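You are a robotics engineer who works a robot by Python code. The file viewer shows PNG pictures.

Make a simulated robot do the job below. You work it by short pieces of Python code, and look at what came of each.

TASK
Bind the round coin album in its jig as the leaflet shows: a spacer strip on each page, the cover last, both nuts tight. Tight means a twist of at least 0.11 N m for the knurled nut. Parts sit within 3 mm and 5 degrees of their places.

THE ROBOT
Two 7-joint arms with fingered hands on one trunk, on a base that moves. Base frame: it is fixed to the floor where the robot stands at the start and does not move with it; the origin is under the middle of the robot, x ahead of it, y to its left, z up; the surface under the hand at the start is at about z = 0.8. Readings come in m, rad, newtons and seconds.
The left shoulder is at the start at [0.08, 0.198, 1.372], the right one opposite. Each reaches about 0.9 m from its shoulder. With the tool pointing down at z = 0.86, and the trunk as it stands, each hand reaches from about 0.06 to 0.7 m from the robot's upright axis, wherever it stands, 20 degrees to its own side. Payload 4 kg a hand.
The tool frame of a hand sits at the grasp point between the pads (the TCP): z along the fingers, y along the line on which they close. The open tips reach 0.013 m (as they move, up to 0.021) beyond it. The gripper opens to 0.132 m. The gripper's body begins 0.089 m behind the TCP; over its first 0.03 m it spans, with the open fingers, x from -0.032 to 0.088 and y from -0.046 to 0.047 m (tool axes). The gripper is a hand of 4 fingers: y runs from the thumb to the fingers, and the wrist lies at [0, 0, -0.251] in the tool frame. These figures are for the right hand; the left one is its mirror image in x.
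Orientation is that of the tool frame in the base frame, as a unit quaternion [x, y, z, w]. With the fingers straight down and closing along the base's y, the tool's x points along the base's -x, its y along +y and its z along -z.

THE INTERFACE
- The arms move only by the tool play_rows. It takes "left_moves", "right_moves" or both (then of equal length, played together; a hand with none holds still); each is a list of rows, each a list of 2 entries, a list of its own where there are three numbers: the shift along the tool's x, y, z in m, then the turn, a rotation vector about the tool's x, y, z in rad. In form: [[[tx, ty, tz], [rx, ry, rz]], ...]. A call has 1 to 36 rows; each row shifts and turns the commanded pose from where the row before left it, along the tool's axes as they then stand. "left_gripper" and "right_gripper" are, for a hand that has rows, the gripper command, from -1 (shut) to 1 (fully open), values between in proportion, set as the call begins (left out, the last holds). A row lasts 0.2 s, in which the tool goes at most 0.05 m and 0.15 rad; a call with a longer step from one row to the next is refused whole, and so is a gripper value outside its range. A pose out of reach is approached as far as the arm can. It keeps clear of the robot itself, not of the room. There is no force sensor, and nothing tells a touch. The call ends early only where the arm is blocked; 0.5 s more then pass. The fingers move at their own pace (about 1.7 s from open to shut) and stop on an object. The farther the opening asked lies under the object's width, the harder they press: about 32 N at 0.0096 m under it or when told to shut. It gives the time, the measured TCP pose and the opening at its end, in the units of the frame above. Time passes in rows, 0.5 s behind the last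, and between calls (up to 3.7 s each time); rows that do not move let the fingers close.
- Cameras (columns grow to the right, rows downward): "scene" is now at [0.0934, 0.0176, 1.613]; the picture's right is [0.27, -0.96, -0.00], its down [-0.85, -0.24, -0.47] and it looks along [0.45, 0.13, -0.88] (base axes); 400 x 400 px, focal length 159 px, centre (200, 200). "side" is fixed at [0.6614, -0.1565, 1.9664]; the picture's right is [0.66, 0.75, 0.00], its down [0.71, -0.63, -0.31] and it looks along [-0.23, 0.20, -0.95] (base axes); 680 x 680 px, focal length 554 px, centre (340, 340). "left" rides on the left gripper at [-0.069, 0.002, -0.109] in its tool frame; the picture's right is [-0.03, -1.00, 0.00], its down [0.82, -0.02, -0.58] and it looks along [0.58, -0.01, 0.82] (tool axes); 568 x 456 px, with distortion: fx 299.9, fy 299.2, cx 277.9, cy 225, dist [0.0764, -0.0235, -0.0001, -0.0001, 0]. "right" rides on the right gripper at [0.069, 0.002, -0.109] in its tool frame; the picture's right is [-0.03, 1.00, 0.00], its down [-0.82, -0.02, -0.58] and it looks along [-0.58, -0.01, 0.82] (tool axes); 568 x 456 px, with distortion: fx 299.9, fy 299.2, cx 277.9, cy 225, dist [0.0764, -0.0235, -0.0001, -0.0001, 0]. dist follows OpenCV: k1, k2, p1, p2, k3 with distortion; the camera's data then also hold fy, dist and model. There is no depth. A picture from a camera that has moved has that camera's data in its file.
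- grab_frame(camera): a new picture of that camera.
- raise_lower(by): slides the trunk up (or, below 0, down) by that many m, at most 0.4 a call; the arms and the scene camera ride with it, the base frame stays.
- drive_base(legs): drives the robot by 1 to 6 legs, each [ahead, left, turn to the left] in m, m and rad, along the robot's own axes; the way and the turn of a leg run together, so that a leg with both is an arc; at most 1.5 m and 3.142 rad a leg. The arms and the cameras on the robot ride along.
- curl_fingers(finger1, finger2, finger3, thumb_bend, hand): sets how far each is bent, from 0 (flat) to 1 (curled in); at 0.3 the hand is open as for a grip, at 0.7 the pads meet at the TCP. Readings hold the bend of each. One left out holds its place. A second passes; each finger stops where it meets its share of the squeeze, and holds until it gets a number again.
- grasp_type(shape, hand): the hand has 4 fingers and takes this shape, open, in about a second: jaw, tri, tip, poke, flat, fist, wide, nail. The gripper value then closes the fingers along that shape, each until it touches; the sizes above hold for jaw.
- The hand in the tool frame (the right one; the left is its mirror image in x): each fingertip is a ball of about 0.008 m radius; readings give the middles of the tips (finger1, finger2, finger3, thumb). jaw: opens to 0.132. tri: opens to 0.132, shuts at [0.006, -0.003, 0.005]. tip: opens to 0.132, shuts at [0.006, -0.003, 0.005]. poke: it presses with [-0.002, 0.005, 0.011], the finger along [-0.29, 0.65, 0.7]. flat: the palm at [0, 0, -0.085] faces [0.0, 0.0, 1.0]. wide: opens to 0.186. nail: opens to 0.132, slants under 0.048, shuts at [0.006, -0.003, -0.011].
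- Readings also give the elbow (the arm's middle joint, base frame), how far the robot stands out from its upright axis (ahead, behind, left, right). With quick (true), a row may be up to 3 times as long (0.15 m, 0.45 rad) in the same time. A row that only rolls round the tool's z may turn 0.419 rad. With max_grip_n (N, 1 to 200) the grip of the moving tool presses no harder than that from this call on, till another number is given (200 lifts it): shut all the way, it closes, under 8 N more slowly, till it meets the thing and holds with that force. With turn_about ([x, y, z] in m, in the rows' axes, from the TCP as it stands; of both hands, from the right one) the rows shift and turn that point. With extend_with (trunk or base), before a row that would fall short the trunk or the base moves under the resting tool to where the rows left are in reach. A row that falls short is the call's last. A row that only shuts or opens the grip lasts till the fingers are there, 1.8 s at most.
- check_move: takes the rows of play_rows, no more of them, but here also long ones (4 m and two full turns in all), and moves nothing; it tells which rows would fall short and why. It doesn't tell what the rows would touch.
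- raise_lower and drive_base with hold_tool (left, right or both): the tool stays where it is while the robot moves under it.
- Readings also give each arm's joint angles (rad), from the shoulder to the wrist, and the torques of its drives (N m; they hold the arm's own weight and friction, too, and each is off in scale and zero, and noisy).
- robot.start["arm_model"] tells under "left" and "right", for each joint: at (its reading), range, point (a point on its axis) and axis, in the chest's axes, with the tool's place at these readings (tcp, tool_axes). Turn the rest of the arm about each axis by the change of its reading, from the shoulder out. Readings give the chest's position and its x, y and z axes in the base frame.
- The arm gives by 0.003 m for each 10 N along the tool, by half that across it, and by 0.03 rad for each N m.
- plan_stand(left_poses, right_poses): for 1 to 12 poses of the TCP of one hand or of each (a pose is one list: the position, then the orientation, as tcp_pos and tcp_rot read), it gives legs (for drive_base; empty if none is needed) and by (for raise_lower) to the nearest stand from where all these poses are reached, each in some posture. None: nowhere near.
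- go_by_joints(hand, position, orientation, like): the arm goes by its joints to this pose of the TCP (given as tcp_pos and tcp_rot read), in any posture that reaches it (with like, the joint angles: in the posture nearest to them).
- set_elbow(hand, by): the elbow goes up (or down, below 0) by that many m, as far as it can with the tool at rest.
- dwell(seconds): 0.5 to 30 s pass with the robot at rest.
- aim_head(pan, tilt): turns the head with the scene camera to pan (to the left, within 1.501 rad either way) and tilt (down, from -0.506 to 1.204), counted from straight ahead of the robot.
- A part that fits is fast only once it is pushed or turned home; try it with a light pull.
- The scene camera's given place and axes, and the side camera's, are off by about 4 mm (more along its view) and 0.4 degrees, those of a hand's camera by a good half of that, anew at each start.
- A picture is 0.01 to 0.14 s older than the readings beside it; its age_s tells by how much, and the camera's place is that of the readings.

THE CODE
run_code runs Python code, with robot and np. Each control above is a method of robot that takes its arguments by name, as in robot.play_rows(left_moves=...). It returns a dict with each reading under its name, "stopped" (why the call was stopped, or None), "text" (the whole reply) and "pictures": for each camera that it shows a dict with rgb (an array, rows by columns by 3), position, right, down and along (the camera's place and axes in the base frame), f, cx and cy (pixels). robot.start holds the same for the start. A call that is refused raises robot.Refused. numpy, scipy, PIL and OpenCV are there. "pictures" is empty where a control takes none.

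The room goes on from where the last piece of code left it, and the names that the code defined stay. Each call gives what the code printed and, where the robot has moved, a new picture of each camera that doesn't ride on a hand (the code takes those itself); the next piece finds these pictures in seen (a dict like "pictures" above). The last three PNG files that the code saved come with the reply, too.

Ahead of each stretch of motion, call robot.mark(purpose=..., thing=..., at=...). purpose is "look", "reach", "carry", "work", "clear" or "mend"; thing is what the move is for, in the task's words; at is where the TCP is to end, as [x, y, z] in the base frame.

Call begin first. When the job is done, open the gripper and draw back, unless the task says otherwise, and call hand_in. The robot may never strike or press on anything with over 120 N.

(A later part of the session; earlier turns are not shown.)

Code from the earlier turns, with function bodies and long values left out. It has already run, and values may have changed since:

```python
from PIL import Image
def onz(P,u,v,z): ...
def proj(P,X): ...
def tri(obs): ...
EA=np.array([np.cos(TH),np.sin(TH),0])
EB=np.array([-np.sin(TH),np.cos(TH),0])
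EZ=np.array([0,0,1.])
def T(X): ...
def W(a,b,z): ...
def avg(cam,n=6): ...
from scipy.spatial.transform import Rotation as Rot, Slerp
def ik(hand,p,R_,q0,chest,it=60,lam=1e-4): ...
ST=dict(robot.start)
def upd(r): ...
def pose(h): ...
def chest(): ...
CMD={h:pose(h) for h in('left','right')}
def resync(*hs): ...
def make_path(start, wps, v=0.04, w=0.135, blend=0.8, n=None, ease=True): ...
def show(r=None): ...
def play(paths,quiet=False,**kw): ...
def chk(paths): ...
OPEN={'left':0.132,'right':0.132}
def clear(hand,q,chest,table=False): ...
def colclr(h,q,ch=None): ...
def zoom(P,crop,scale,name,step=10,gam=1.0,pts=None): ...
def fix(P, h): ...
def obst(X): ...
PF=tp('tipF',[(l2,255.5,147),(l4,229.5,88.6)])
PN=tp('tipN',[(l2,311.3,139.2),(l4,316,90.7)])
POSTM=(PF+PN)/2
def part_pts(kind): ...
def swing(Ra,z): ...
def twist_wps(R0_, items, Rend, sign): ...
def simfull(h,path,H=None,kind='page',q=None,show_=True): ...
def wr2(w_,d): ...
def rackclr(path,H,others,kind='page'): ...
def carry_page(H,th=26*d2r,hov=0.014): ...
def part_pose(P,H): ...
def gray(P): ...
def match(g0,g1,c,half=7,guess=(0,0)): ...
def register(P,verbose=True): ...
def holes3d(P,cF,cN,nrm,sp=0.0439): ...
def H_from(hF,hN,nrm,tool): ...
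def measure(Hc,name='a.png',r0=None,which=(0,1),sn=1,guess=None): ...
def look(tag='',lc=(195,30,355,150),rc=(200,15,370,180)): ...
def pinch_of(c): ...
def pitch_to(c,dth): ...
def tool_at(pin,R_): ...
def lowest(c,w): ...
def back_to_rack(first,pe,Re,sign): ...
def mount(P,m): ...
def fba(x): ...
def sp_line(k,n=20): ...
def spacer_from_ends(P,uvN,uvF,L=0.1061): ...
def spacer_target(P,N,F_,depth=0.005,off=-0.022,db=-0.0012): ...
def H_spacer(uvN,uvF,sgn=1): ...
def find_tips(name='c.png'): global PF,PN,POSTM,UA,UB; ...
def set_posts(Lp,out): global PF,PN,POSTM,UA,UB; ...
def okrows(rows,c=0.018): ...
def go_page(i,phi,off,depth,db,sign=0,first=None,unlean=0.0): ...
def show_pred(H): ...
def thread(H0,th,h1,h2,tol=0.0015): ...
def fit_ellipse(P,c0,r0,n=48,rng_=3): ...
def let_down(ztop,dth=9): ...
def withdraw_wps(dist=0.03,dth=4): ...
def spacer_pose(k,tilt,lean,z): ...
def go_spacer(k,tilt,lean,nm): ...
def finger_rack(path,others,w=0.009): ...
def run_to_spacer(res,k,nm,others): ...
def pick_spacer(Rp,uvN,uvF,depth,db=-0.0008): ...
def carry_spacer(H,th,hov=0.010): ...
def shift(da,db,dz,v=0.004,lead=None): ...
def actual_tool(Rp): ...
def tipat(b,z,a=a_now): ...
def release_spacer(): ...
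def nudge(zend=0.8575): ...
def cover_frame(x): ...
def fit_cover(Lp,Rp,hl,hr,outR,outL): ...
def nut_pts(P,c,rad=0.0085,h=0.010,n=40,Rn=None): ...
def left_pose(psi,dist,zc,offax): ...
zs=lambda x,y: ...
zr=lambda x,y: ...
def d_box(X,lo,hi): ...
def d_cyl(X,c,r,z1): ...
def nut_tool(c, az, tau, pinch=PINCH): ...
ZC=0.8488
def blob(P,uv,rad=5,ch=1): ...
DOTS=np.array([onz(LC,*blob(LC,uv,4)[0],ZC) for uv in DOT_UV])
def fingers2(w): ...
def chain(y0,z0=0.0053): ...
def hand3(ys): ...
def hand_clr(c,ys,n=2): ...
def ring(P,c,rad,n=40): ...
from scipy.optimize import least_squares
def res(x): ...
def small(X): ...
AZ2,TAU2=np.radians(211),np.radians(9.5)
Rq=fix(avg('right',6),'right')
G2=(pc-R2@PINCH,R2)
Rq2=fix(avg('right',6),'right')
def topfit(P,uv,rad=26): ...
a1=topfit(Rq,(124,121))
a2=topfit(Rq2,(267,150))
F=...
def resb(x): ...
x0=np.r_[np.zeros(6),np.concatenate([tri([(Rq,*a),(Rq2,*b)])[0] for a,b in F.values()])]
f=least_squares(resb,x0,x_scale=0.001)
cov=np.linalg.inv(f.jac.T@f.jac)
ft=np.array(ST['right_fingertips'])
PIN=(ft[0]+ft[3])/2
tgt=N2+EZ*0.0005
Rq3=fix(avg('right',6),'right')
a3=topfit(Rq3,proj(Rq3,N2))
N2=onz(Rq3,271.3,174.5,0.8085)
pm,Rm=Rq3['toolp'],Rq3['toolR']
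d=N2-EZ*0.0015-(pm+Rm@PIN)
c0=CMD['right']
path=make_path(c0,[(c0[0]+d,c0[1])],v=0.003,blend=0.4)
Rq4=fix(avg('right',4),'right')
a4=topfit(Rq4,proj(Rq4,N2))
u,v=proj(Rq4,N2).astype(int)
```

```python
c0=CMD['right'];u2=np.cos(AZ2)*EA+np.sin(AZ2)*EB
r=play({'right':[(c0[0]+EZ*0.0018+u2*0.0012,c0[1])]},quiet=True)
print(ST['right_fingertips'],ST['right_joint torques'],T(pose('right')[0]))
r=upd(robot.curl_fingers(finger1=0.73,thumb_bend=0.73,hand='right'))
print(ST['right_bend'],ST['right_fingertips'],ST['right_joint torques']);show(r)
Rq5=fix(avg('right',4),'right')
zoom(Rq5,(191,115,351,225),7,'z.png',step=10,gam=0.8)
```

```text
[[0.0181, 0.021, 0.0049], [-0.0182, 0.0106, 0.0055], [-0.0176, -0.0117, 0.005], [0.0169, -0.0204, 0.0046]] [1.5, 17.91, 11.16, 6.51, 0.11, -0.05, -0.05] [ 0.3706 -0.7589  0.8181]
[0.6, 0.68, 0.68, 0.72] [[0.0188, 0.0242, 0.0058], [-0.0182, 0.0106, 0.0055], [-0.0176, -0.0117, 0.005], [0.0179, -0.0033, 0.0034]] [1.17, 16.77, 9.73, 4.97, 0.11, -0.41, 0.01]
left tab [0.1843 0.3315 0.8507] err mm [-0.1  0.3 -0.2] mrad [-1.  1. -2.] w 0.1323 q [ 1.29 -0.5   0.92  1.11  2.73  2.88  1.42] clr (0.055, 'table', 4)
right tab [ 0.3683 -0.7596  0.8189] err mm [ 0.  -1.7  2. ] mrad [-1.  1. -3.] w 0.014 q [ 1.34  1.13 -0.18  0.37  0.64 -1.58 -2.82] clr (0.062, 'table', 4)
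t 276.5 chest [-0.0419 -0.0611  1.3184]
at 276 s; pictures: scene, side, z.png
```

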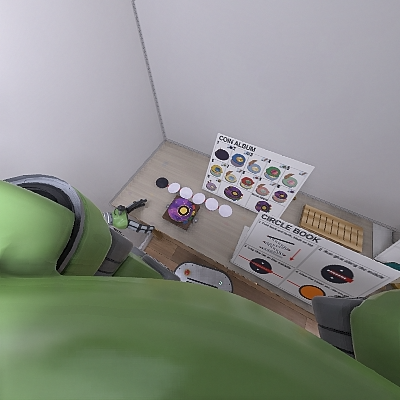

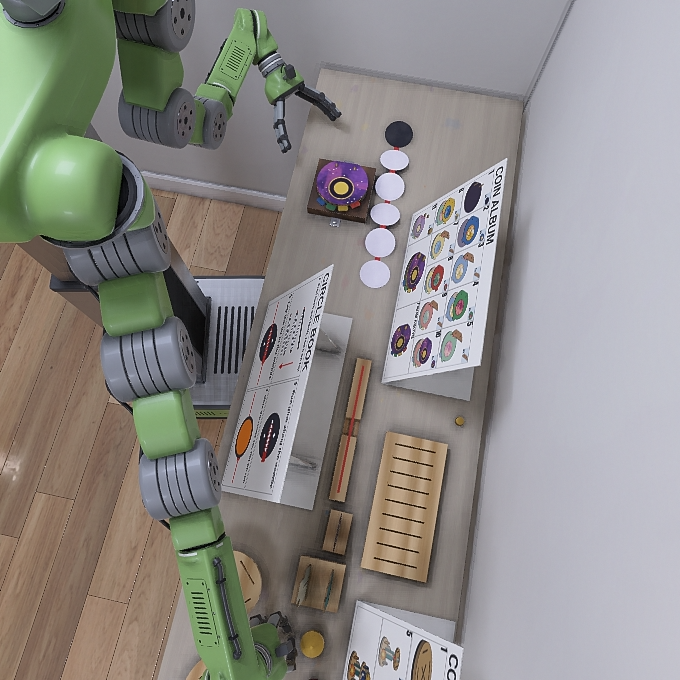

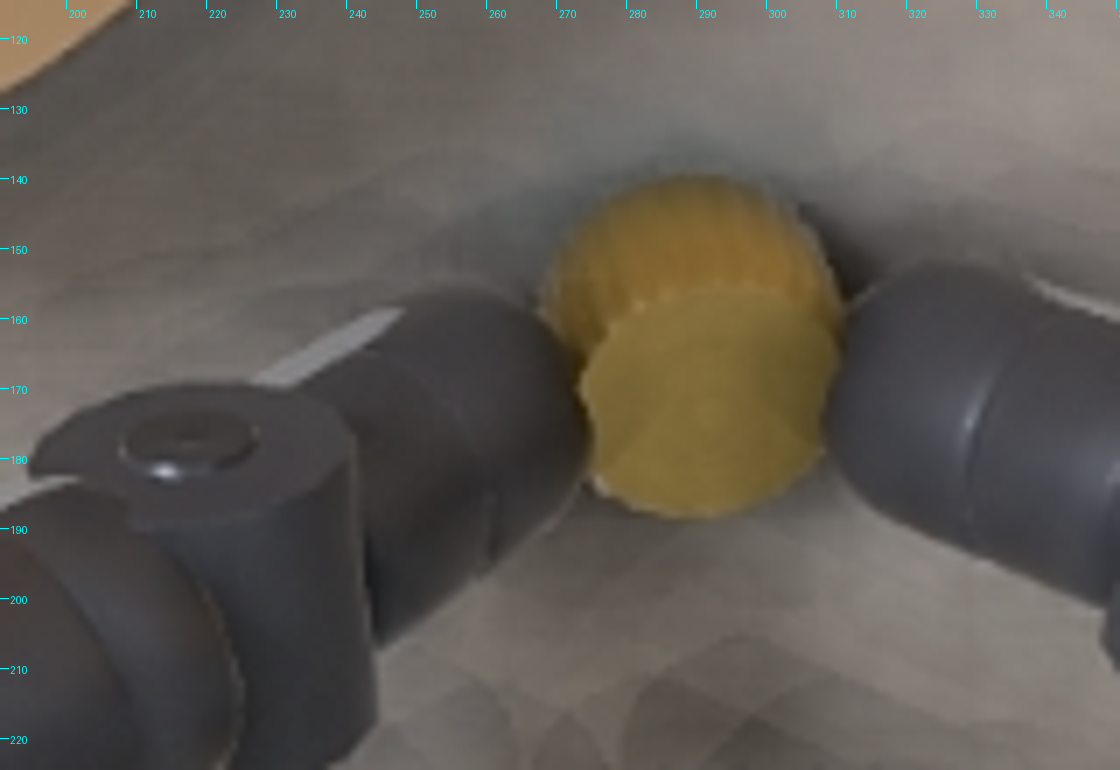

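```python
YS=[.025,.011,.012,.008]
p,R_=pose('right')
for dz in (0.01,0.03,0.06,0.085): print(hand_clr((p+EZ*dz,R_),YS,2))
robot.mark(purpose='carry',thing='knurled nut',at=[float(x) for x in POSTM+EZ*0.02])
r=upd(robot.raise_lower(by=0.085));show(r)
print(ST['right_bend'],ST['right_fingertips'],ST['right_joint torques'])
Rq6=fix(avg('right',6),'right')
zoom(Rq6,(211,115,371,225),7,'z.png',step=10,gam=0.8)
```

```text
[(0.0053, 'cone', 52), (0.0098, 'turn2', 81)]
[(0.0078, 'cone', 48), (0.0189, 'turn2', 75)]
[(0.0146, 'cone', 50), (0.0318, 'glue', 63)]
[(0.0239, 'cone', 48), (0.0318, 'glue', 63)]
left tab [0.1834 0.3329 0.9356] err mm [-1.   1.7 84.7] mrad [ 0.  3. -0.] w 0.1323 q [ 1.29 -0.52  0.95  1.08  2.75  2.86  1.44] clr (0.059, 'wallL', 31)
right tab [ 0.3696 -0.7589  0.9011] err mm [ 1.3 -1.  84.2] mrad [-1.  1. -3.] w 0.0145 q [ 1.34  1.09 -0.15  0.39  0.65 -1.6  -2.81] clr (0.123, 'car', 8)
t 278.1 chest [-0.0413 -0.0605  1.4025]
[0.6, 0.68, 0.68, 0.7] [[0.0175, 0.0234, 0.0056], [-0.0182, 0.0106, 0.0055], [-0.0176, -0.0117, 0.005], [0.0173, -0.0059, 0.0041]] [1.1, 18.53, 11.96, 6.9, 0.29, -0.09, 0.02]
at 278 s; pictures: scene, side, z.png
```

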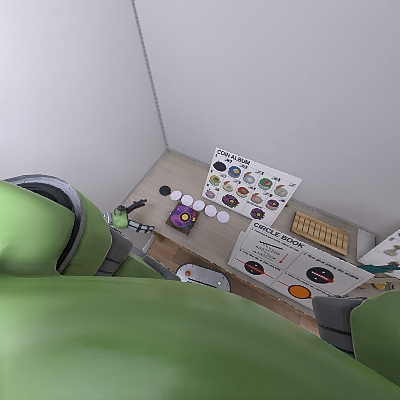

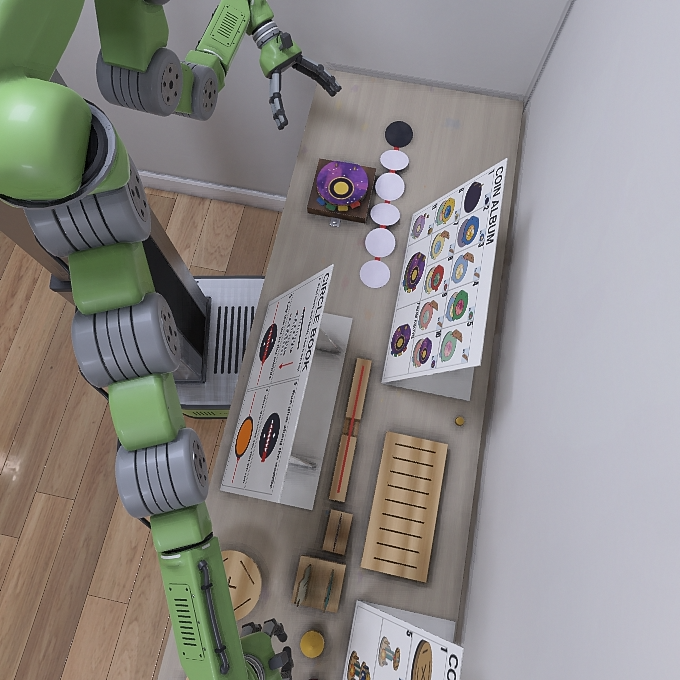

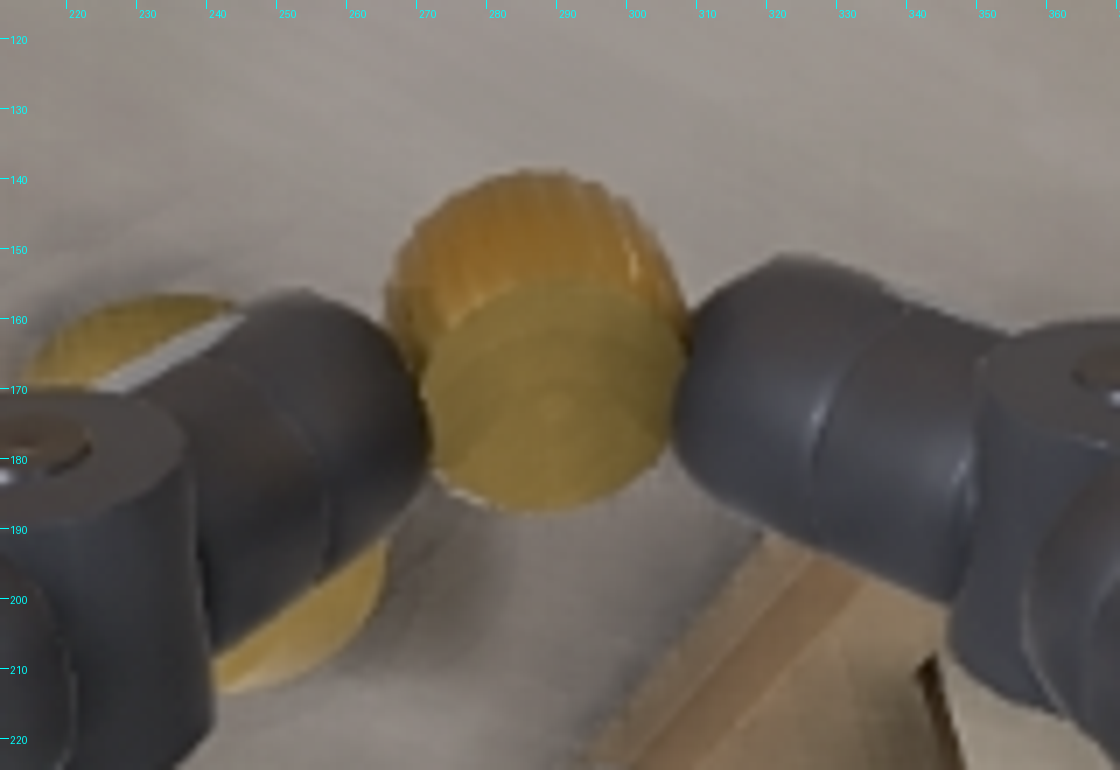

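```python
resync()
LV=fix(avg('left',6),'left')
print(proj(LV,PF),proj(LV,PN),T(PF),T(PN),T(LV['position']))
zoom(LV,(150,0,420,230),4,'z.png',step=20,gam=0.7,pts=np.vstack([proj(LV,np.array(DOTS)),proj(LV,PF),proj(LV,PN)]))
# nut in tool, first guess
NT=np.array([0.0178,0.0088,0.0030])   # top centre
NAX=G2[1].T@EZ                          # nut's up axis in the tool
print(NAX,proj(Rq6,Rq6['toolp']+Rq6['toolR']@NT))
def nut_pose(c,az,nt=None,nax=None):
    # tool pose that puts the held nut's top centre at c, its axis up, the camera toward az
    nt=NT if nt is None else nt;nax=NAX if nax is None else nax
    x=np.array([1.,0,0]);x=x-nax*(x@nax);x/=np.linalg.norm(x);A=np.column_stack([x,np.cross(nax,x),nax])
    u=np.cos(az)*EA+np.sin(az)*EB;B=np.column_stack([u,np.cross(EZ,u),EZ]);R_=B@A.T
    return c-R_@nt,R_
ch=chest()
for nm,Pp in(('PF',PF),('PN',PN)):
    q=np.array([0.3,0.9,0.3,0.9,0.0,-1.8,-2.8])
    for az in (355,345,300,250,200,150,100,50,25):
        cc=nut_pose(np.r_[Pp[:2],0.862],np.radians(az));q,e=ik('right',*cc,q,ch,it=200)
        print(nm,az,'%.4f'%e,np.round(q,2),colclr('right',q,ch),clear('right',q,ch))
```

```text
[255.9746  94.7322] [289.0269 126.8413] [0.3091 0.25   0.856 ] [0.2653 0.25   0.856 ] [0.1411 0.3684 1.0514]
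[-0.165  -0.0172 -0.9861] [289.5611 176.8418]
PF 355 0.0000 [-0.88  0.71  0.07  0.7   0.74 -1.85 -2.96] 0.119 (0.111, 'table', 4)
PF 345 0.0000 [-0.88  0.68  0.09  0.72  0.74 -1.83 -2.8 ] 0.117 (0.111, 'table', 4)
PF 300 0.0000 [-0.88  0.54  0.19  0.82  0.67 -1.74 -2.05] 0.105 (0.111, 'table', 4)
PF 250 0.0000 [-0.91  0.45  0.27  0.86  0.52 -1.7  -1.16] 0.095 (0.111, 'table', 4)
PF 200 0.0001 [-0.95  0.45  0.32  0.8   0.41 -1.76 -0.21] 0.092 (0.111, 'table', 4)
PF 150 0.0001 [-0.97  0.54  0.32  0.63  0.42 -1.85  0.72] 0.098 (0.111, 'table', 4)
PF 100 0.0000 [-0.95  0.68  0.3   0.41  0.51 -1.86  1.58] 0.11 (0.111, 'table', 4)
PF 50 0.0000 [-0.92  0.76  0.3   0.25  0.6  -1.76  2.36] 0.12 (0.111, 'table', 4)
PF 25 0.0000 [-0.9   0.73  0.37  0.19  0.63 -1.7   2.73] 0.119 (0.111, 'table', 4)
PN 355 0.0000 [-0.95  0.57  0.16  0.81  0.78 -1.92 -2.84] 0.102 (0.111, 'table', 4)
PN 345 0.0000 [-0.95  0.55  0.17  0.83  0.77 -1.9  -2.69] 0.1 (0.111, 'table', 4)
PN 300 0.0000 [-0.95  0.43  0.26  0.91  0.68 -1.79 -1.95] 0.09 (0.111, 'table', 4)
PN 250 0.0000 [-0.98  0.35  0.33  0.94  0.52 -1.75 -1.06] 0.083 (0.111, 'table', 4)
PN 200 0.0001 [-1.03  0.35  0.38  0.86  0.43 -1.82 -0.11] 0.081 (0.111, 'table', 4)
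PN 150 0.0001 [-1.04  0.43  0.41  0.69  0.46 -1.92  0.83] 0.085 (0.111, 'table', 4)
PN 100 0.0000 [-1.03  0.54  0.42  0.49  0.57 -1.95  1.7 ] 0.094 (0.111, 'table', 4)
PN 50 0.0000 [-0.99  0.57  0.47  0.35  0.66 -1.87  2.48] 0.099 (0.111, 'table', 4)
PN 25 0.0000 [-0.97  0.54  0.53  0.31  0.69 -1.8   2.86] 0.098 (0.111, 'table', 4)
at 278 s; pictures: z.png
```

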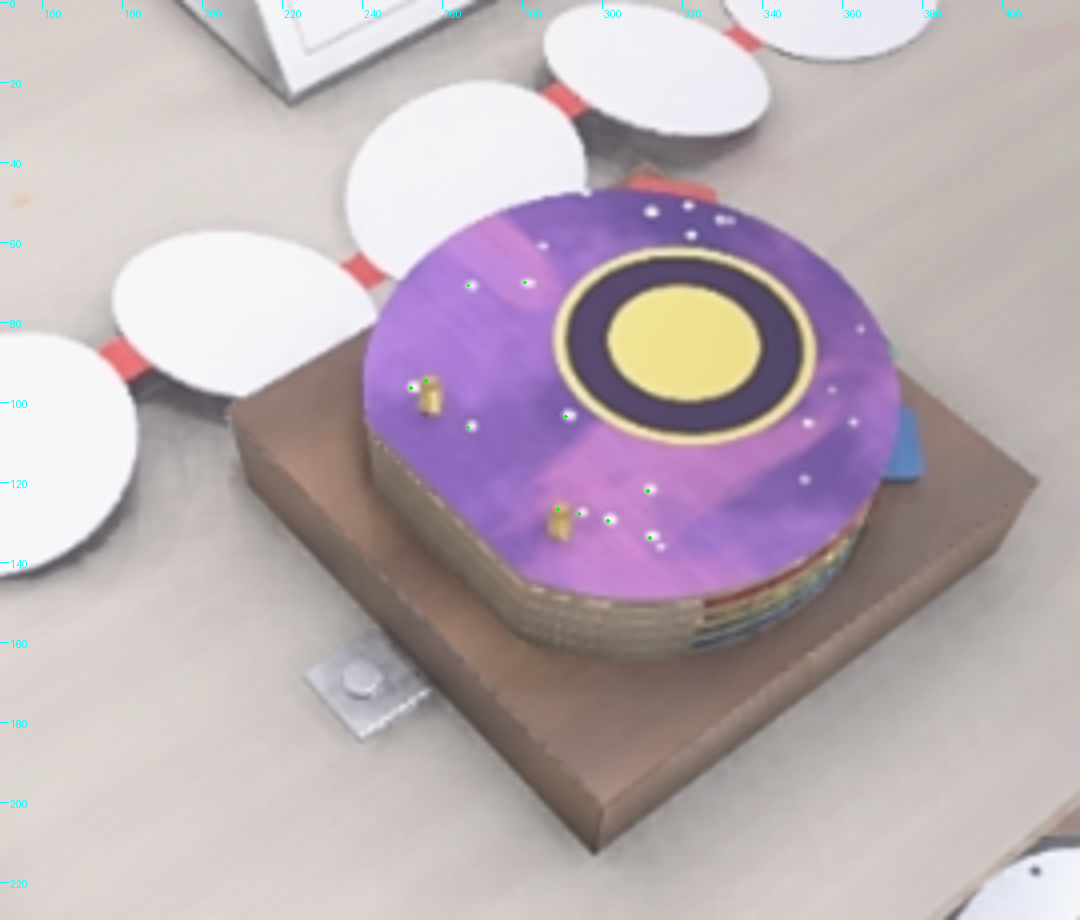

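```python
AZS=np.radians(345)
def via(a,b,z,az): return nut_pose(W(a,b,z),np.radians(az))
HOV=nut_pose(np.r_[PF[:2],0.880],AZS)
wps=[via(0.352,-0.755,1.02,211)+(0.035,),via(0.365,-0.70,1.10,214)+(0.045,),via(0.44,-0.53,1.09,232)+(0.048,),via(0.495,-0.33,1.04,258)+(0.048,),via(0.47,-0.12,1.02,290)+(0.048,),via(0.39,0.08,0.985,322)+(0.048,),
     (HOV[0]+EZ*0.045+W(0.005,-0.02,0),HOV[1],0.04),HOV+(0.018,)]
path=make_path(CMD['right'],wps,v=0.045,w=0.13,blend=1.0)
OPEN['right']=0.132
rows=simfull('right',path,None,show_=3)
for i,cc in enumerate(path[:16]):
    y=min(0.074,0.032+0.0045*i*1.3);print(i,np.round(T(cc[0]),3),hand_clr(cc,[.024,y,y,.006],2))
chk({'right':path})
```

```text
0 [ 0.37  -0.759  0.907] (0.101, 'car', 8) part 9 0 col 0.197 e 0.000 dq 0.02 [ 1.33  1.09 -0.14  0.4   0.65 -1.61 -2.8 ]
3 [ 0.371 -0.754  0.987] (0.14, 'car', 8) part 9 0 col 0.173 e 0.000 dq 0.16 [ 1.33  0.83  0.2   0.67  0.88 -2.09 -2.5 ]
6 [ 0.385 -0.702  1.085] (0.11, 'circ', 12) part 9 0 col 0.147 e 0.000 dq 0.19 [ 1.27  0.58  0.67  0.75  1.26 -2.62 -2.07]
9 [ 0.432 -0.582  1.099] (0.034, 'circ', 20) part 9 0 col 0.1 e 0.000 dq 0.12 [ 1.06  0.21  1.12  0.73  1.47 -2.84 -1.86]
12 [ 0.475 -0.449  1.078] (0.053, 'circ', 21) part 9 0 col 0.061 e 0.000 dq 0.09 [ 0.79 -0.05  1.28  0.83  1.46 -2.84 -1.86]
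15 [ 0.5   -0.314  1.048] (0.068, 'alb', 8) part 9 0 col 0.045 e 0.000 dq 0.10 [ 0.48 -0.14  1.21  0.99  1.41 -2.79 -1.9 ]
18 [ 0.484 -0.175  1.033] (0.018, 'alb', 16) part 9 0 col 0.036 e 0.000 dq 0.11 [ 0.15 -0.22  1.19  1.08  1.4  -2.78 -1.94]
21 [ 0.445 -0.04   1.015] (0.046, 'circ', 14) part 9 0 col 0.049 e 0.000 dq 0.11 [-0.18 -0.17  1.07  1.12  1.36 -2.73 -2.01]
24 [0.387 0.084 0.991] (0.083, 'circ', 26) part 9 0 col 0.069 e 0.000 dq 0.10 [-0.5   0.01  0.85  1.11  1.25 -2.61 -2.16]
27 [0.332 0.187 0.954] (0.103, 'circ', 24) part 9 0 col 0.088 e 0.000 dq 0.11 [-0.74  0.28  0.53  1.03  1.06 -2.37 -2.41]
30 [0.298 0.251 0.91 ] (0.123, 'circ', 24) part 9 0 col 0.106 e 0.000 dq 0.10 [-0.86  0.55  0.26  0.85  0.86 -2.06 -2.67]
33 [0.295 0.263 0.886] (0.129, 'table', 4) part 9 0 col 0.113 e 0.000 dq 0.02 [-0.88  0.64  0.15  0.76  0.78 -1.91 -2.75]
rows 34 min clr (0.015, 'alb', 16) part 9 col 0.036 e 0.0002 dq 0.19
0 [ 0.37  -0.759  0.907] [(0.0242, 'cone', 48), (0.0258, 'glue', 63)]
1 [ 0.37  -0.758  0.924] [(0.0244, 'glue', 63), (0.032, 'card', 28)]
2 [ 0.37  -0.757  0.953] [(0.0231, 'glue', 57), (0.0295, 'card', 24)]
3 [ 0.371 -0.754  0.987] [(0.0263, 'glue', 49), (0.0282, 'card', 24)]
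4 [ 0.373 -0.747  1.022] [(0.0211, 'card', 24), (0.0447, 'glue', 48)]
5 [ 0.377 -0.729  1.057] [(0.0204, 'card', 24), (0.0633, 'card2', 24)]
6 [ 0.385 -0.702  1.085] [(0.0394, 'card', 24), (0.065, 'card2', 72)]
7 [ 0.398 -0.667  1.1  ] [(0.044, 'card', 72), (0.057, 'card2', 48)]
8 [ 0.414 -0.625  1.102] [(0.0455, 'card', 0), (0.0509, 'card2', 72)]
9 [ 0.432 -0.582  1.099] [(0.0459, 'card2', 72), (0.0493, 'circ', 24)]
10 [ 0.449 -0.538  1.095] [(0.0591, 'circ', 24), (0.0677, 'card2', 73)]
11 [ 0.463 -0.494  1.088] [(0.0664, 'circ', 24), (0.1015, 'card2', 78)]
12 [ 0.475 -0.449  1.078] [(0.0718, 'circ', 27), (0.1385, 'card2', 105)]
13 [ 0.486 -0.404  1.068] [(0.0769, 'circ', 30), (0.133, 'wall', 48)]
14 [ 0.495 -0.359  1.057] [(0.082, 'circ', 31), (0.122, 'alb', 48)]
15 [ 0.5   -0.314  1.048] [(0.0681, 'alb', 48), (0.0838, 'circ', 31)]
every row is in reach
right fingertips at the last pose, as now bent (base frame): [[0.105, 0.376, 0.878], [0.067, 0.374, 0.885], [0.059, 0.394, 0.885], [0.094, 0.403, 0.88]]
at 278 s; pictures: scene, side
```

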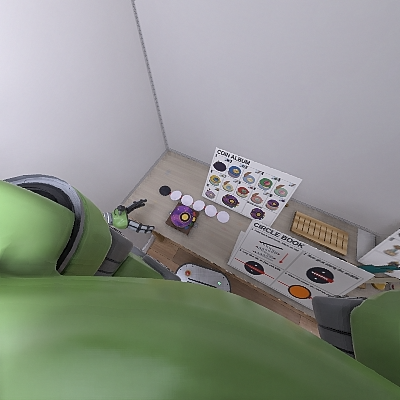

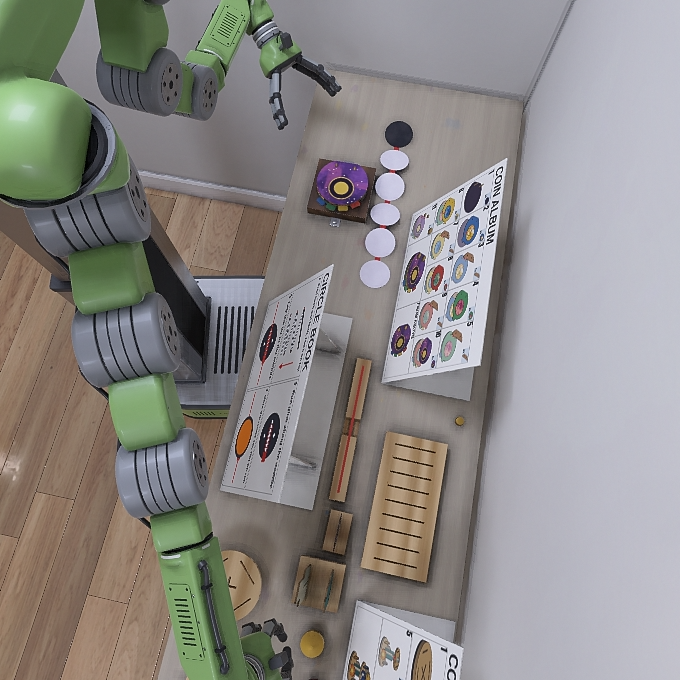

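```python
SH=W(0.078,-0.238,0)
def via(a,b,z,az,tilt=0):
    c=W(a,b,z);p,R_=nut_pose(c,np.radians(az));rad=(c-SH)*[1,1,0];rad/=np.linalg.norm(rad)
    Rt=Rot.from_rotvec(np.cross(rad,EZ)*np.radians(tilt)).as_matrix()
    return c+Rt@(p-c),Rt@R_
wps=[via(0.350,-0.765,1.02,211,6)+(0.035,),via(0.37,-0.725,1.105,214,16)+(0.045,),via(0.46,-0.56,1.095,232,20)+(0.048,),via(0.50,-0.36,1.06,255,18)+(0.048,),via(0.465,-0.13,1.055,290,14)+(0.048,),via(0.39,0.08,0.995,322,6)+(0.048,),
     (HOV[0]+EZ*0.045+W(0.005,-0.02,0),HOV[1],0.04),HOV+(0.018,)]
path=make_path(CMD['right'],wps,v=0.045,w=0.13,blend=1.0)
rows=simfull('right',path,None,show_=3)
print(min(hand_clr(cc,[.024,min(0.074,0.032+0.006*i),min(0.074,0.032+0.006*i),.006],1)[0]+(i,) for i,cc in enumerate(path)),min(r_[7][5] for r_ in rows))
r=chk({'right':path})
```

```text
0 [ 0.37  -0.759  0.907] (0.102, 'car', 8) part 9 0 col 0.195 e 0.000 dq 0.03 [ 1.34  1.07 -0.12  0.42  0.66 -1.63 -2.79]
3 [ 0.369 -0.761  0.986] (0.136, 'circ', 24) part 9 0 col 0.165 e 0.000 dq 0.13 [ 1.34  0.75  0.22  0.78  0.87 -2.06 -2.53]
6 [ 0.387 -0.724  1.089] (0.129, 'circ', 24) part 9 0 col 0.131 e 0.000 dq 0.12 [ 1.29  0.47  0.58  1.07  1.1  -2.41 -2.27]
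9 [ 0.443 -0.614  1.107] (0.064, 'circ', 21) part 9 0 col 0.095 e 0.000 dq 0.09 [ 1.1   0.18  0.79  1.31  1.21 -2.53 -2.16]
12 [ 0.487 -0.483  1.092] (0.063, 'circ', 21) part 9 0 col 0.064 e 0.000 dq 0.09 [ 0.85 -0.03  0.86  1.47  1.24 -2.56 -2.13]
15 [ 0.504 -0.345  1.071] (0.075, 'circ', 22) part 9 0 col 0.04 e 0.000 dq 0.10 [ 0.56 -0.17  0.88  1.57  1.25 -2.58 -2.11]
18 [ 0.484 -0.207  1.065] (0.046, 'alb', 16) part 9 0 col 0.024 e 0.000 dq 0.11 [ 0.25 -0.29  0.97  1.6   1.32 -2.67 -2.07]
21 [ 0.45  -0.073  1.051] (0.027, 'circ', 14) part 9 0 col 0.037 e 0.000 dq 0.12 [-0.1  -0.27  0.97  1.54  1.33 -2.69 -2.06]
24 [0.399 0.052 1.015] (0.082, 'circ', 27) part 9 0 col 0.06 e 0.000 dq 0.10 [-0.43 -0.1   0.82  1.4   1.27 -2.63 -2.13]
27 [0.347 0.158 0.972] (0.096, 'circ', 26) part 9 0 col 0.081 e 0.000 dq 0.10 [-0.68  0.18  0.56  1.22  1.13 -2.46 -2.32]
30 [0.303 0.24  0.926] (0.116, 'circ', 24) part 9 0 col 0.103 e 0.000 dq 0.10 [-0.84  0.5   0.26  0.96  0.93 -2.18 -2.59]
33 [0.295 0.262 0.889] (0.127, 'circ', 24) part 9 0 col 0.114 e 0.000 dq 0.05 [-0.88  0.65  0.11  0.82  0.8  -1.94 -2.73]
34 [0.295 0.263 0.886] (0.128, 'circ', 24) part 9 0 col 0.115 e 0.000 dq 0.02 [-0.88  0.66  0.1   0.8   0.79 -1.93 -2.74]
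rows 35 min clr (0.027, 'circ', 14) part 9 col 0.024 e 0.0002 dq 0.15
(0.0186, 'card', 24, 5) -2.6940060210190055
every row is in reach
right fingertips at the last pose, as now bent (base frame): [[0.104, 0.375, 0.878], [0.067, 0.373, 0.885], [0.059, 0.394, 0.885], [0.094, 0.402, 0.88]]
at 278 s; pictures: scene, side
```

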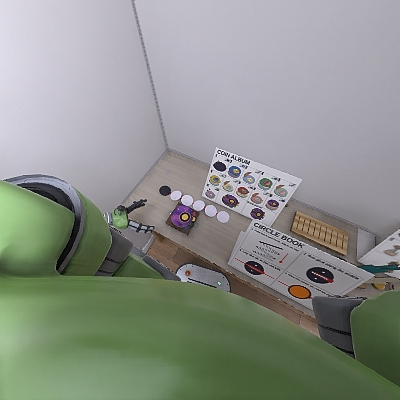

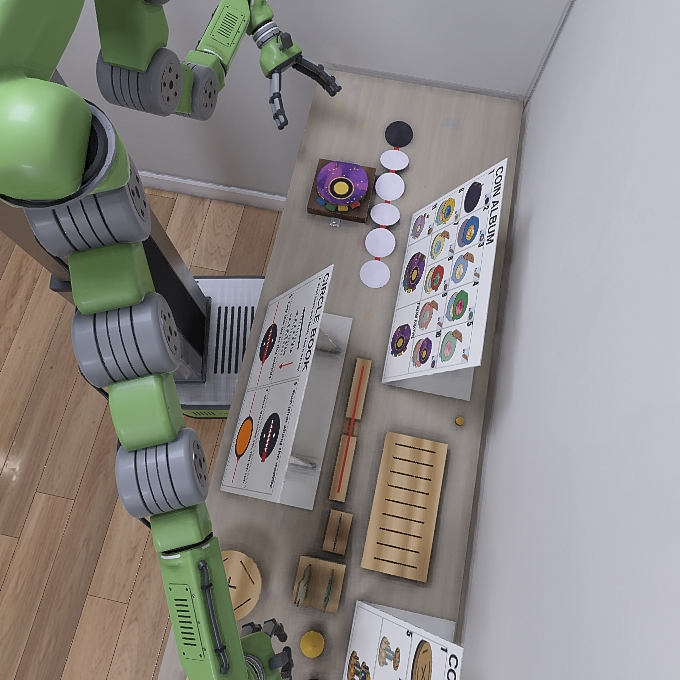

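```python
wps[4]=via(0.473,-0.13,1.06,290,14)+(0.048,)
path=make_path(CMD['right'],wps,v=0.045,w=0.13,blend=1.0)
rows=simfull('right',path,None,show_=0)
assert okrows(rows)
robot.mark(purpose='carry',thing='knurled nut',at=[float(x) for x in HOV[0]])
r=upd(robot.curl_fingers(finger2=0.3,finger3=0.3,hand='right'))
print(ST['right_bend'],ST['right_fingertips'],ST['right_grip_width'])
if 0.012<ST['right_grip_width']<0.03 or True:
    ft=np.array(ST['right_fingertips'])
    assert 0.026<ft[0,1]-ft[3,1]<0.0335
    r=play({'right':path})
    print(ST['right_bend'],ST['right_fingertips'],ST['right_grip_width'],ST['right_joint torques'])
    Rn=fix(avg('right',6),'right');Ln=fix(avg('left',6),'left')
    Image.fromarray(Rn['rgb']).resize((1136,912),Image.LANCZOS).save('r.png')
    zoom(Ln,(150,0,420,230),4,'z.png',step=20,gam=0.7,pts=np.vstack([proj(Ln,np.array(DOTS)),proj(Ln,PF),proj(Ln,PN)]))
```

```text
rows 35 min clr (0.033, 'circ', 14) part 9 col 0.026 e 0.0002 dq 0.15
[0.59, 0.56, 0.56, 0.7] [[0.0183, 0.0253, 0.0074], [-0.0174, 0.0294, 0.0087], [-0.0187, -0.0298, 0.0095], [0.0186, -0.0058, 0.003]] 0.0146
left tab [0.1832 0.3344 0.9358] err mm [-0.3  1.5  0.2] mrad [-4. -3. -2.] w 0.1323 q [ 1.29 -0.53  0.97  1.09  2.74  2.87  1.43] clr (0.058, 'wallL', 31)
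right tab [0.2973 0.2642 0.8886] err mm [2.4 1.3 2.6] mrad [1. 0. 5.] w 0.0141 q [-0.87  0.6   0.24  0.71  0.78 -1.92 -2.75] clr (0.13, 'circ', 24)
t 287.9 chest [-0.0404 -0.0578  1.4011]
[0.6, 0.56, 0.56, 0.7] [[0.0179, 0.0243, 0.0064], [-0.0174, 0.0294, 0.0087], [-0.0187, -0.0298, 0.0095], [0.0186, -0.0058, 0.003]] 0.0141 [1.26, 16.64, 11.42, 6.55, 0.22, 0.01, -0.06]
at 288 s; pictures: scene, side, r.png, z.png
```

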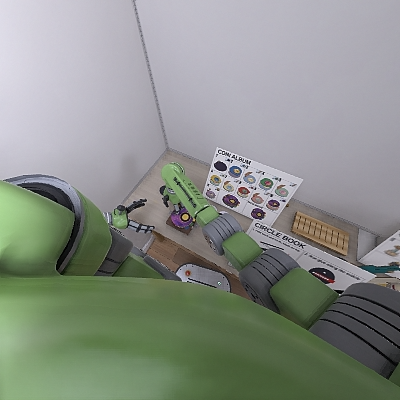

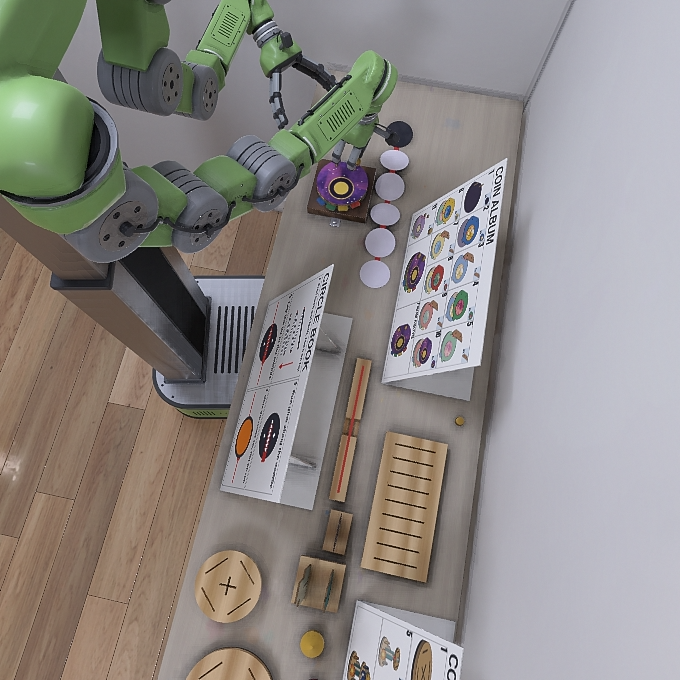

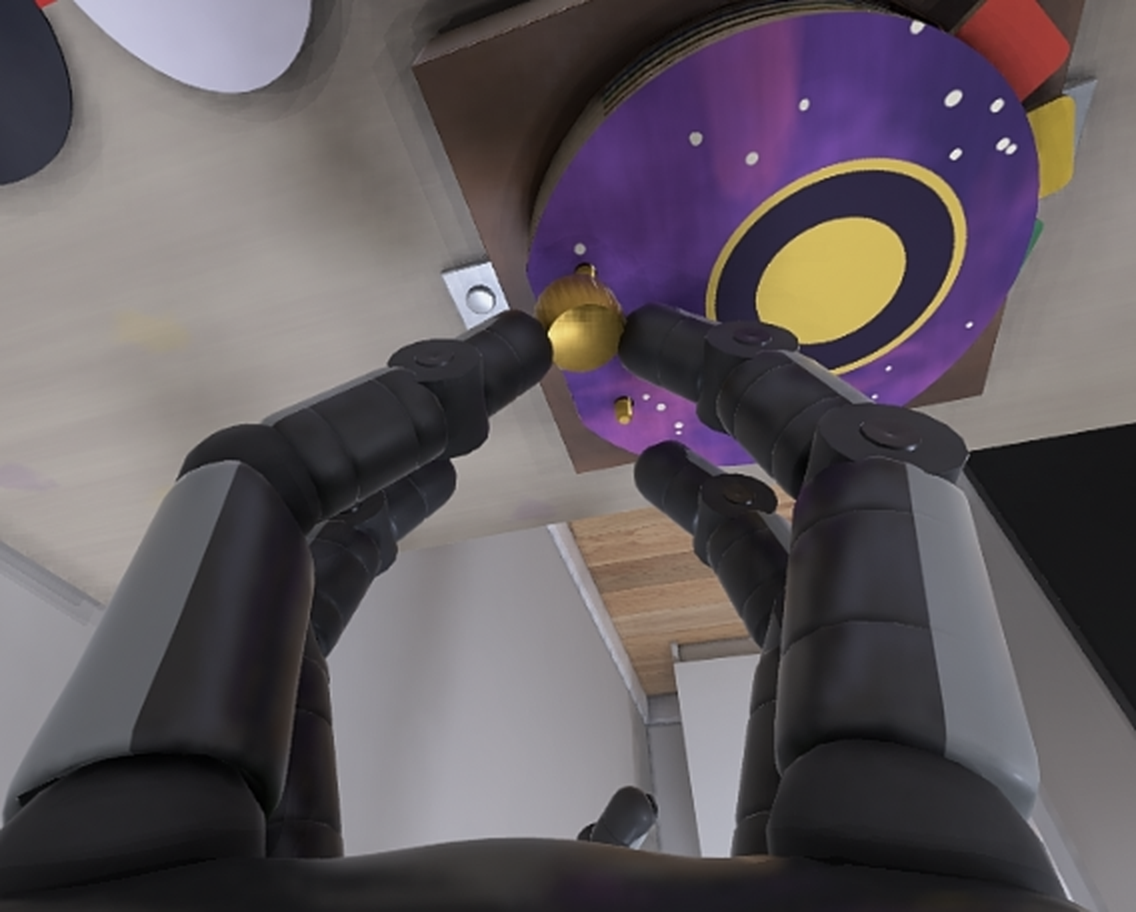

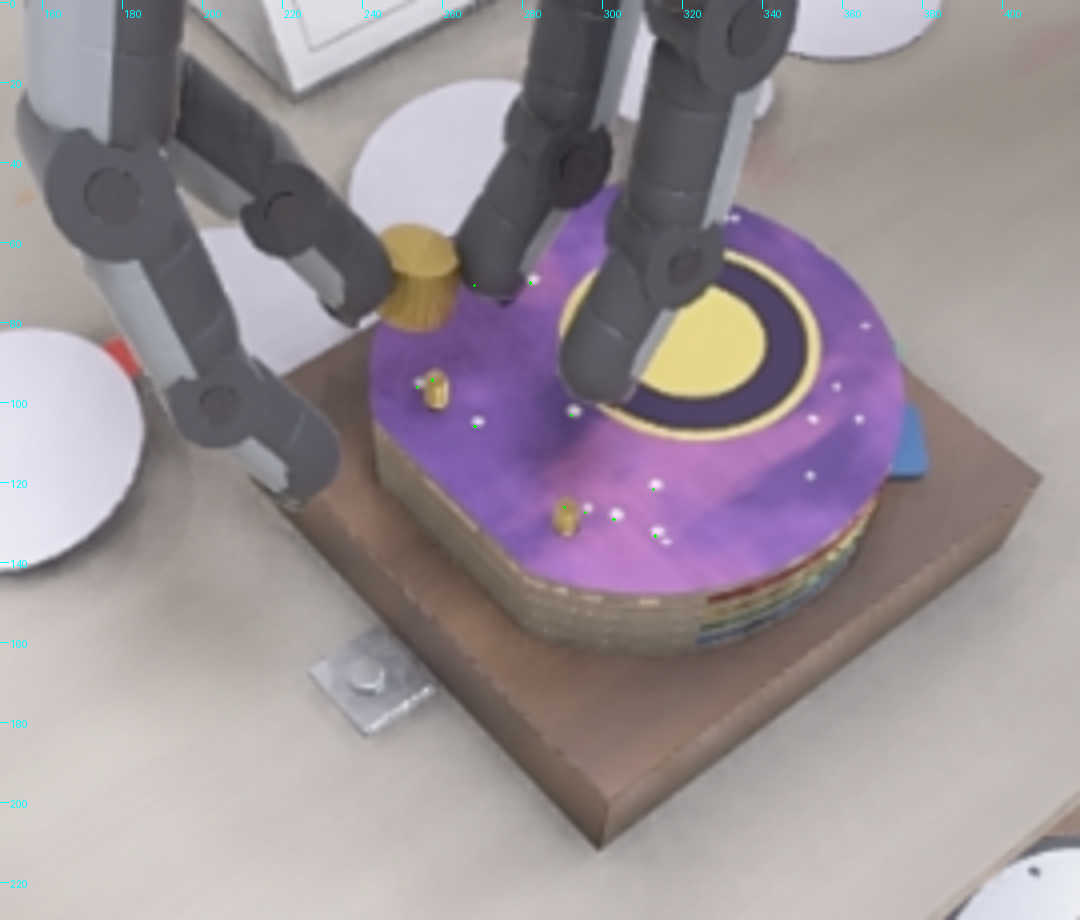

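```python
for k in range(2):
    r=upd(robot.curl_fingers(finger2=0.3,finger3=0.3,hand='right'))
    print(ST['right_bend'],ST['right_fingertips'],ST['right_grip_width'])
    if ST['right_bend'][1]<0.34: break
show(r)
Rn=fix(avg('right',8),'right');Ln=fix(avg('left',8),'left')
zoom(Rn,(240,110,360,230),8,'z2.png',step=10,gam=0.7,pts=np.vstack([proj(Rn,np.array(DOTS)),proj(Rn,PF),proj(Rn,PN)]))
zoom(Ln,(220,40,320,140),10,'z.png',step=10,gam=0.8,pts=np.vstack([proj(Ln,np.array(DOTS)),proj(Ln,PF),proj(Ln,PN)]))
print(np.round(T(np.array(DOTS)),4))
```

```text
[0.6, 0.44, 0.44, 0.72] [[0.0184, 0.0255, 0.0062], [-0.0188, 0.049, 0.0086], [-0.0178, -0.0485, 0.0089], [0.0199, -0.0043, 0.003]] 0.014
[0.59, 0.36, 0.36, 0.71] [[0.0183, 0.0262, 0.0069], [-0.0181, 0.0624, 0.0067], [-0.0179, -0.0644, 0.0073], [0.0182, -0.0034, 0.0038]] 0.0131
left tab [0.1832 0.3345 0.9357] err mm [-0.2  1.5  0.1] mrad [-4. -3. -2.] w 0.1323 q [ 1.29 -0.53  0.96  1.09  2.74  2.87  1.43] clr (0.058, 'wallL', 31)
right tab [0.2971 0.264  0.8882] err mm [2.3 1.1 2.2] mrad [-1. -0.  5.] w 0.0131 q [-0.87  0.6   0.24  0.71  0.78 -1.92 -2.75] clr (0.13, 'circ', 24)
t 290.0 chest [-0.0403 -0.0578  1.4011]
[[0.3243 0.2096 0.8488]
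 [0.3317 0.2203 0.8488]
 [0.2883 0.2278 0.8488]
 [0.2616 0.2275 0.8488]
 [0.2521 0.2354 0.8488]
 [0.2609 0.2394 0.8488]
 [0.2661 0.2429 0.8488]
 [0.2991 0.2465 0.8488]
 [0.3157 0.2495 0.8488]]
at 290 s; pictures: scene, side, z2.png, z.png
```

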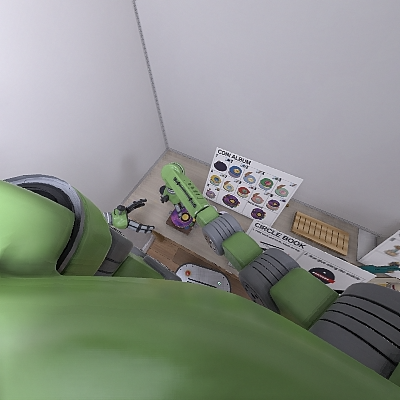

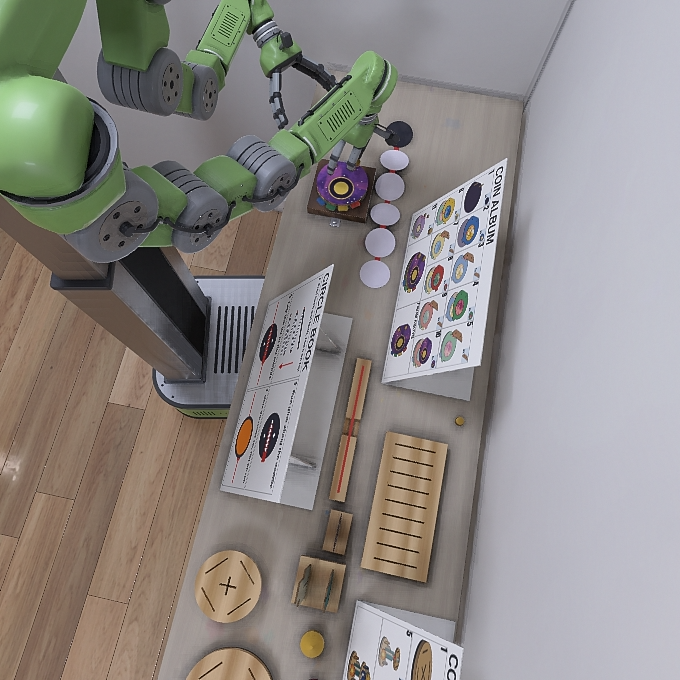

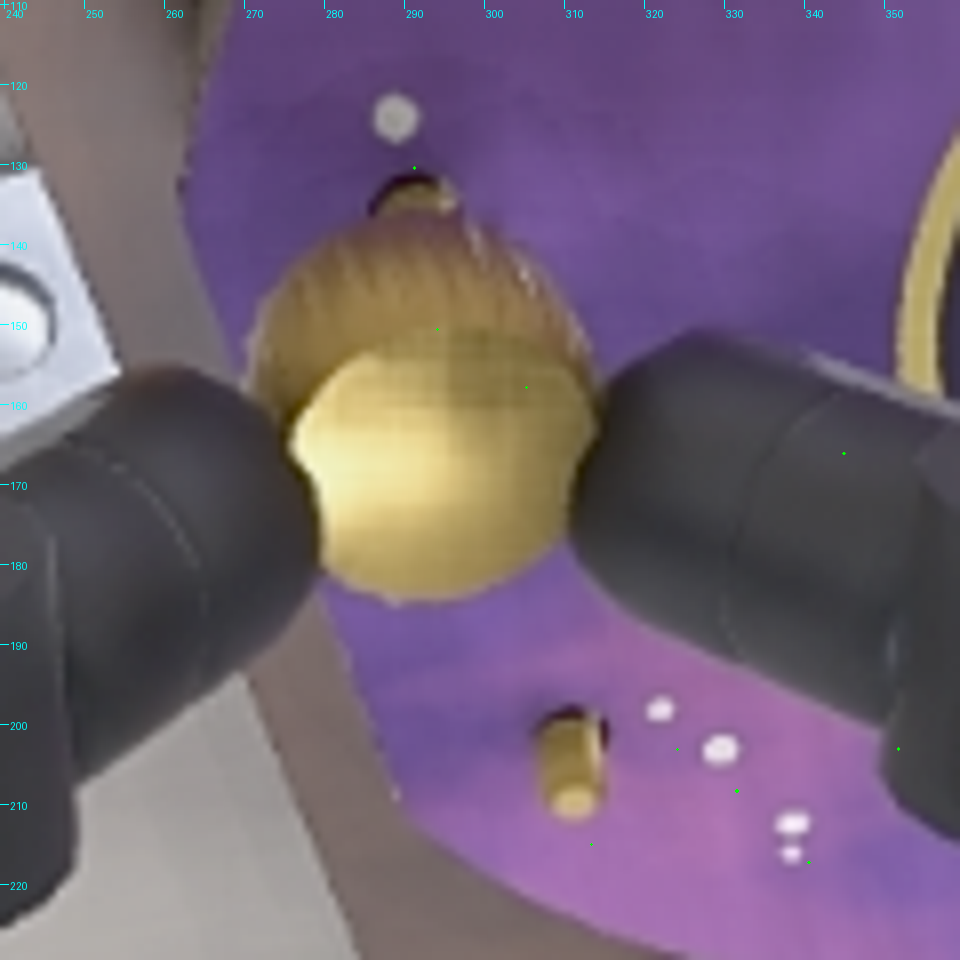

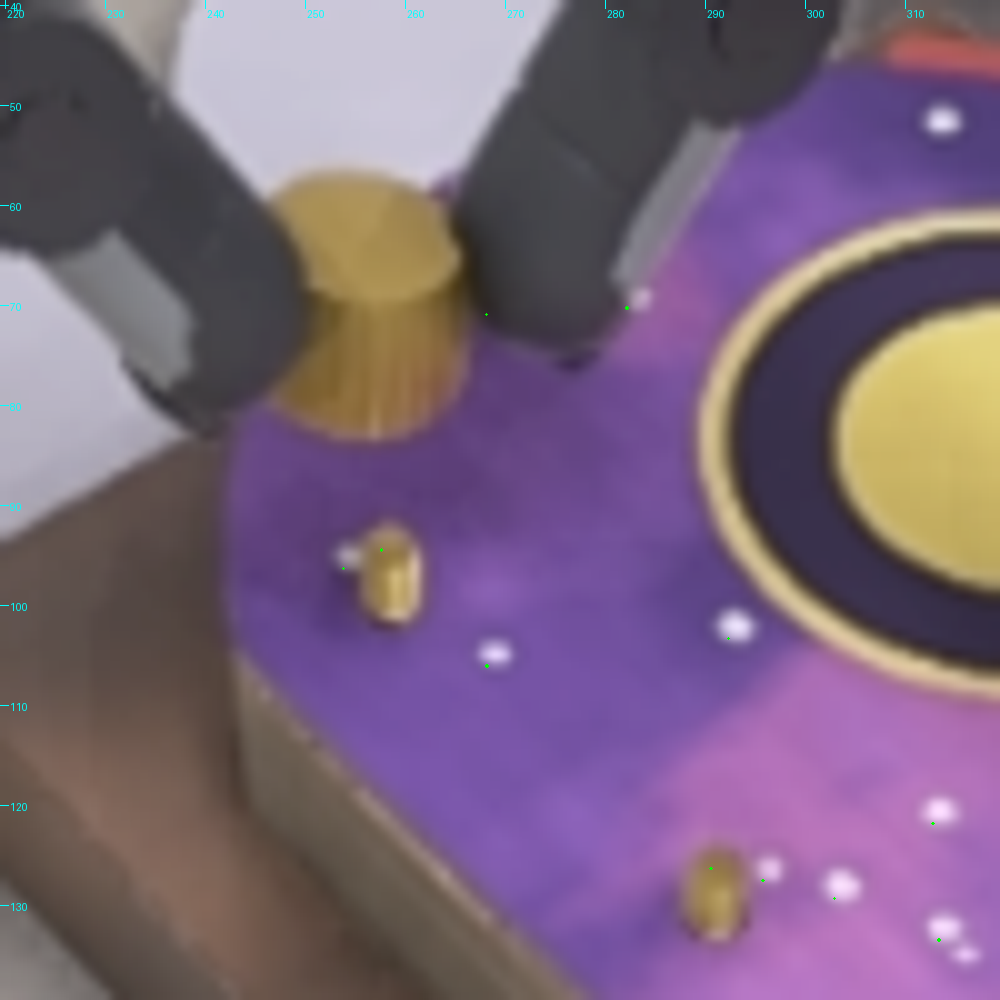

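```python
def movecam(P,x,about):
    Q=dict(P);Rr=Rot.from_rotvec(x[:3]).as_matrix();Q['position']=about+Rr@(P['position']-about)+x[3:6]
    for k in('right','down','along'):Q[k]=Rr@P[k]
    if 'toolp' in P: Q['toolp']=about+Rr@(P['toolp']-about)+x[3:6];Q['toolR']=Rr@P['toolR']
    return Q
def regcam(P,X,off=(0,0),rad=4,minc=45,tol=1.2,sr=0.006,st=0.003,verbose=True):
    X=np.array(X);uv0=proj(P,X)+off;obs=[];idx=[]
    for i,uv in enumerate(uv0):
        if not(6<uv[0]<P['rgb'].shape[1]-6 and 6<uv[1]<P['rgb'].shape[0]-6): continue
        try: b,cn=blob(P,uv,rad)
        except Exception: continue
        px=P['rgb'][int(round(b[1])),int(round(b[0]))].astype(float) if np.isfinite(b).all() else np.zeros(3)
        if cn>minc and np.linalg.norm(b-uv)<3.5 and px[2]>0.85*px[0] and px[1]>0.7*px[2]: obs.append(b);idx.append(i)
    obs=np.array(obs);idx=np.array(idx);ab=X.mean(0)
    for it in range(4):
        f=least_squares(lambda x:np.r_[((proj(movecam(P,x,ab),X[idx])-obs)/0.3).ravel(),x[:3]/sr,x[3:]/st],np.zeros(6),x_scale=0.001,loss='soft_l1')
        e=np.linalg.norm(proj(movecam(P,f.x,ab),X[idx])-obs,axis=1)
        if e.max()<tol: break
        k=e.argmax();obs=np.delete(obs,k,0);idx=np.delete(idx,k)
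    if verbose: print('reg',list(map(int,idx)),'mrad',np.round(1000*f.x[:3],1),'mm',np.round(1000*T(f.x[3:]),1),'err',np.round(e,1))
    return movecam(P,f.x,ab)
LVr=regcam(LV,DOTS,rad=3)
extra=[(285,60.5),(312,52.5),(321.3,51),(322,58.3),(364.3,81.7),(357,96.8),(351,105),(362.5,105),(350,119.5)]
DOT2=np.array(list(DOTS)+[onz(LVr,*blob(LVr,uv,3)[0],ZC) for uv in extra])
Lr=regcam(Ln,DOT2,off=(0.8,-1),rad=3)
Rr_=regcam(Rn,DOT2,off=(-2.3,-5.5),rad=6)
print(proj(Rr_,PN),proj(Rr_,PF),proj(Lr,PN),proj(Lr,PF))
zoom(Rr_,(240,0,568,240),3,'z2.png',step=20,gam=0.7,pts=np.vstack([proj(Rr_,DOT2),proj(Rr_,PF),proj(Rr_,PN)]))
```

```text
reg [0, 1, 2, 3, 4, 5, 6, 7, 8] mrad [ 0.4 -2.   0.8] mm [-0.2  1.2  0.7] err [0.1 0.  0.1 0.1 0.1 0.2 0.1 0.1 0.1]
reg [0, 2, 3, 4, 5, 6, 7, 10, 11, 12, 13, 14, 15, 16, 17] mrad [1.4 0.2 2.3] mm [-0.2  1.2 -0.4] err [0.5 0.  0.2 0.2 0.1 0.1 0.1 0.1 0.1 0.2 0.1 0.1 0.  0.2 0.2]
reg [0, 1, 4, 5, 6, 8, 9, 10, 11, 12, 13, 14, 15, 16] mrad [-7.6  0.7 -0.4] mm [-2.9 -0.5  1.4] err [0.4 0.4 0.7 0.4 0.1 0.4 0.5 0.1 0.2 0.5 0.5 0.3 0.7 0.4]
[311.4799 210.2552] [291.6979 144.5987] [291.3736 125.1459] [258.5048  93.3199]
at 290 s; pictures: z2.png
```

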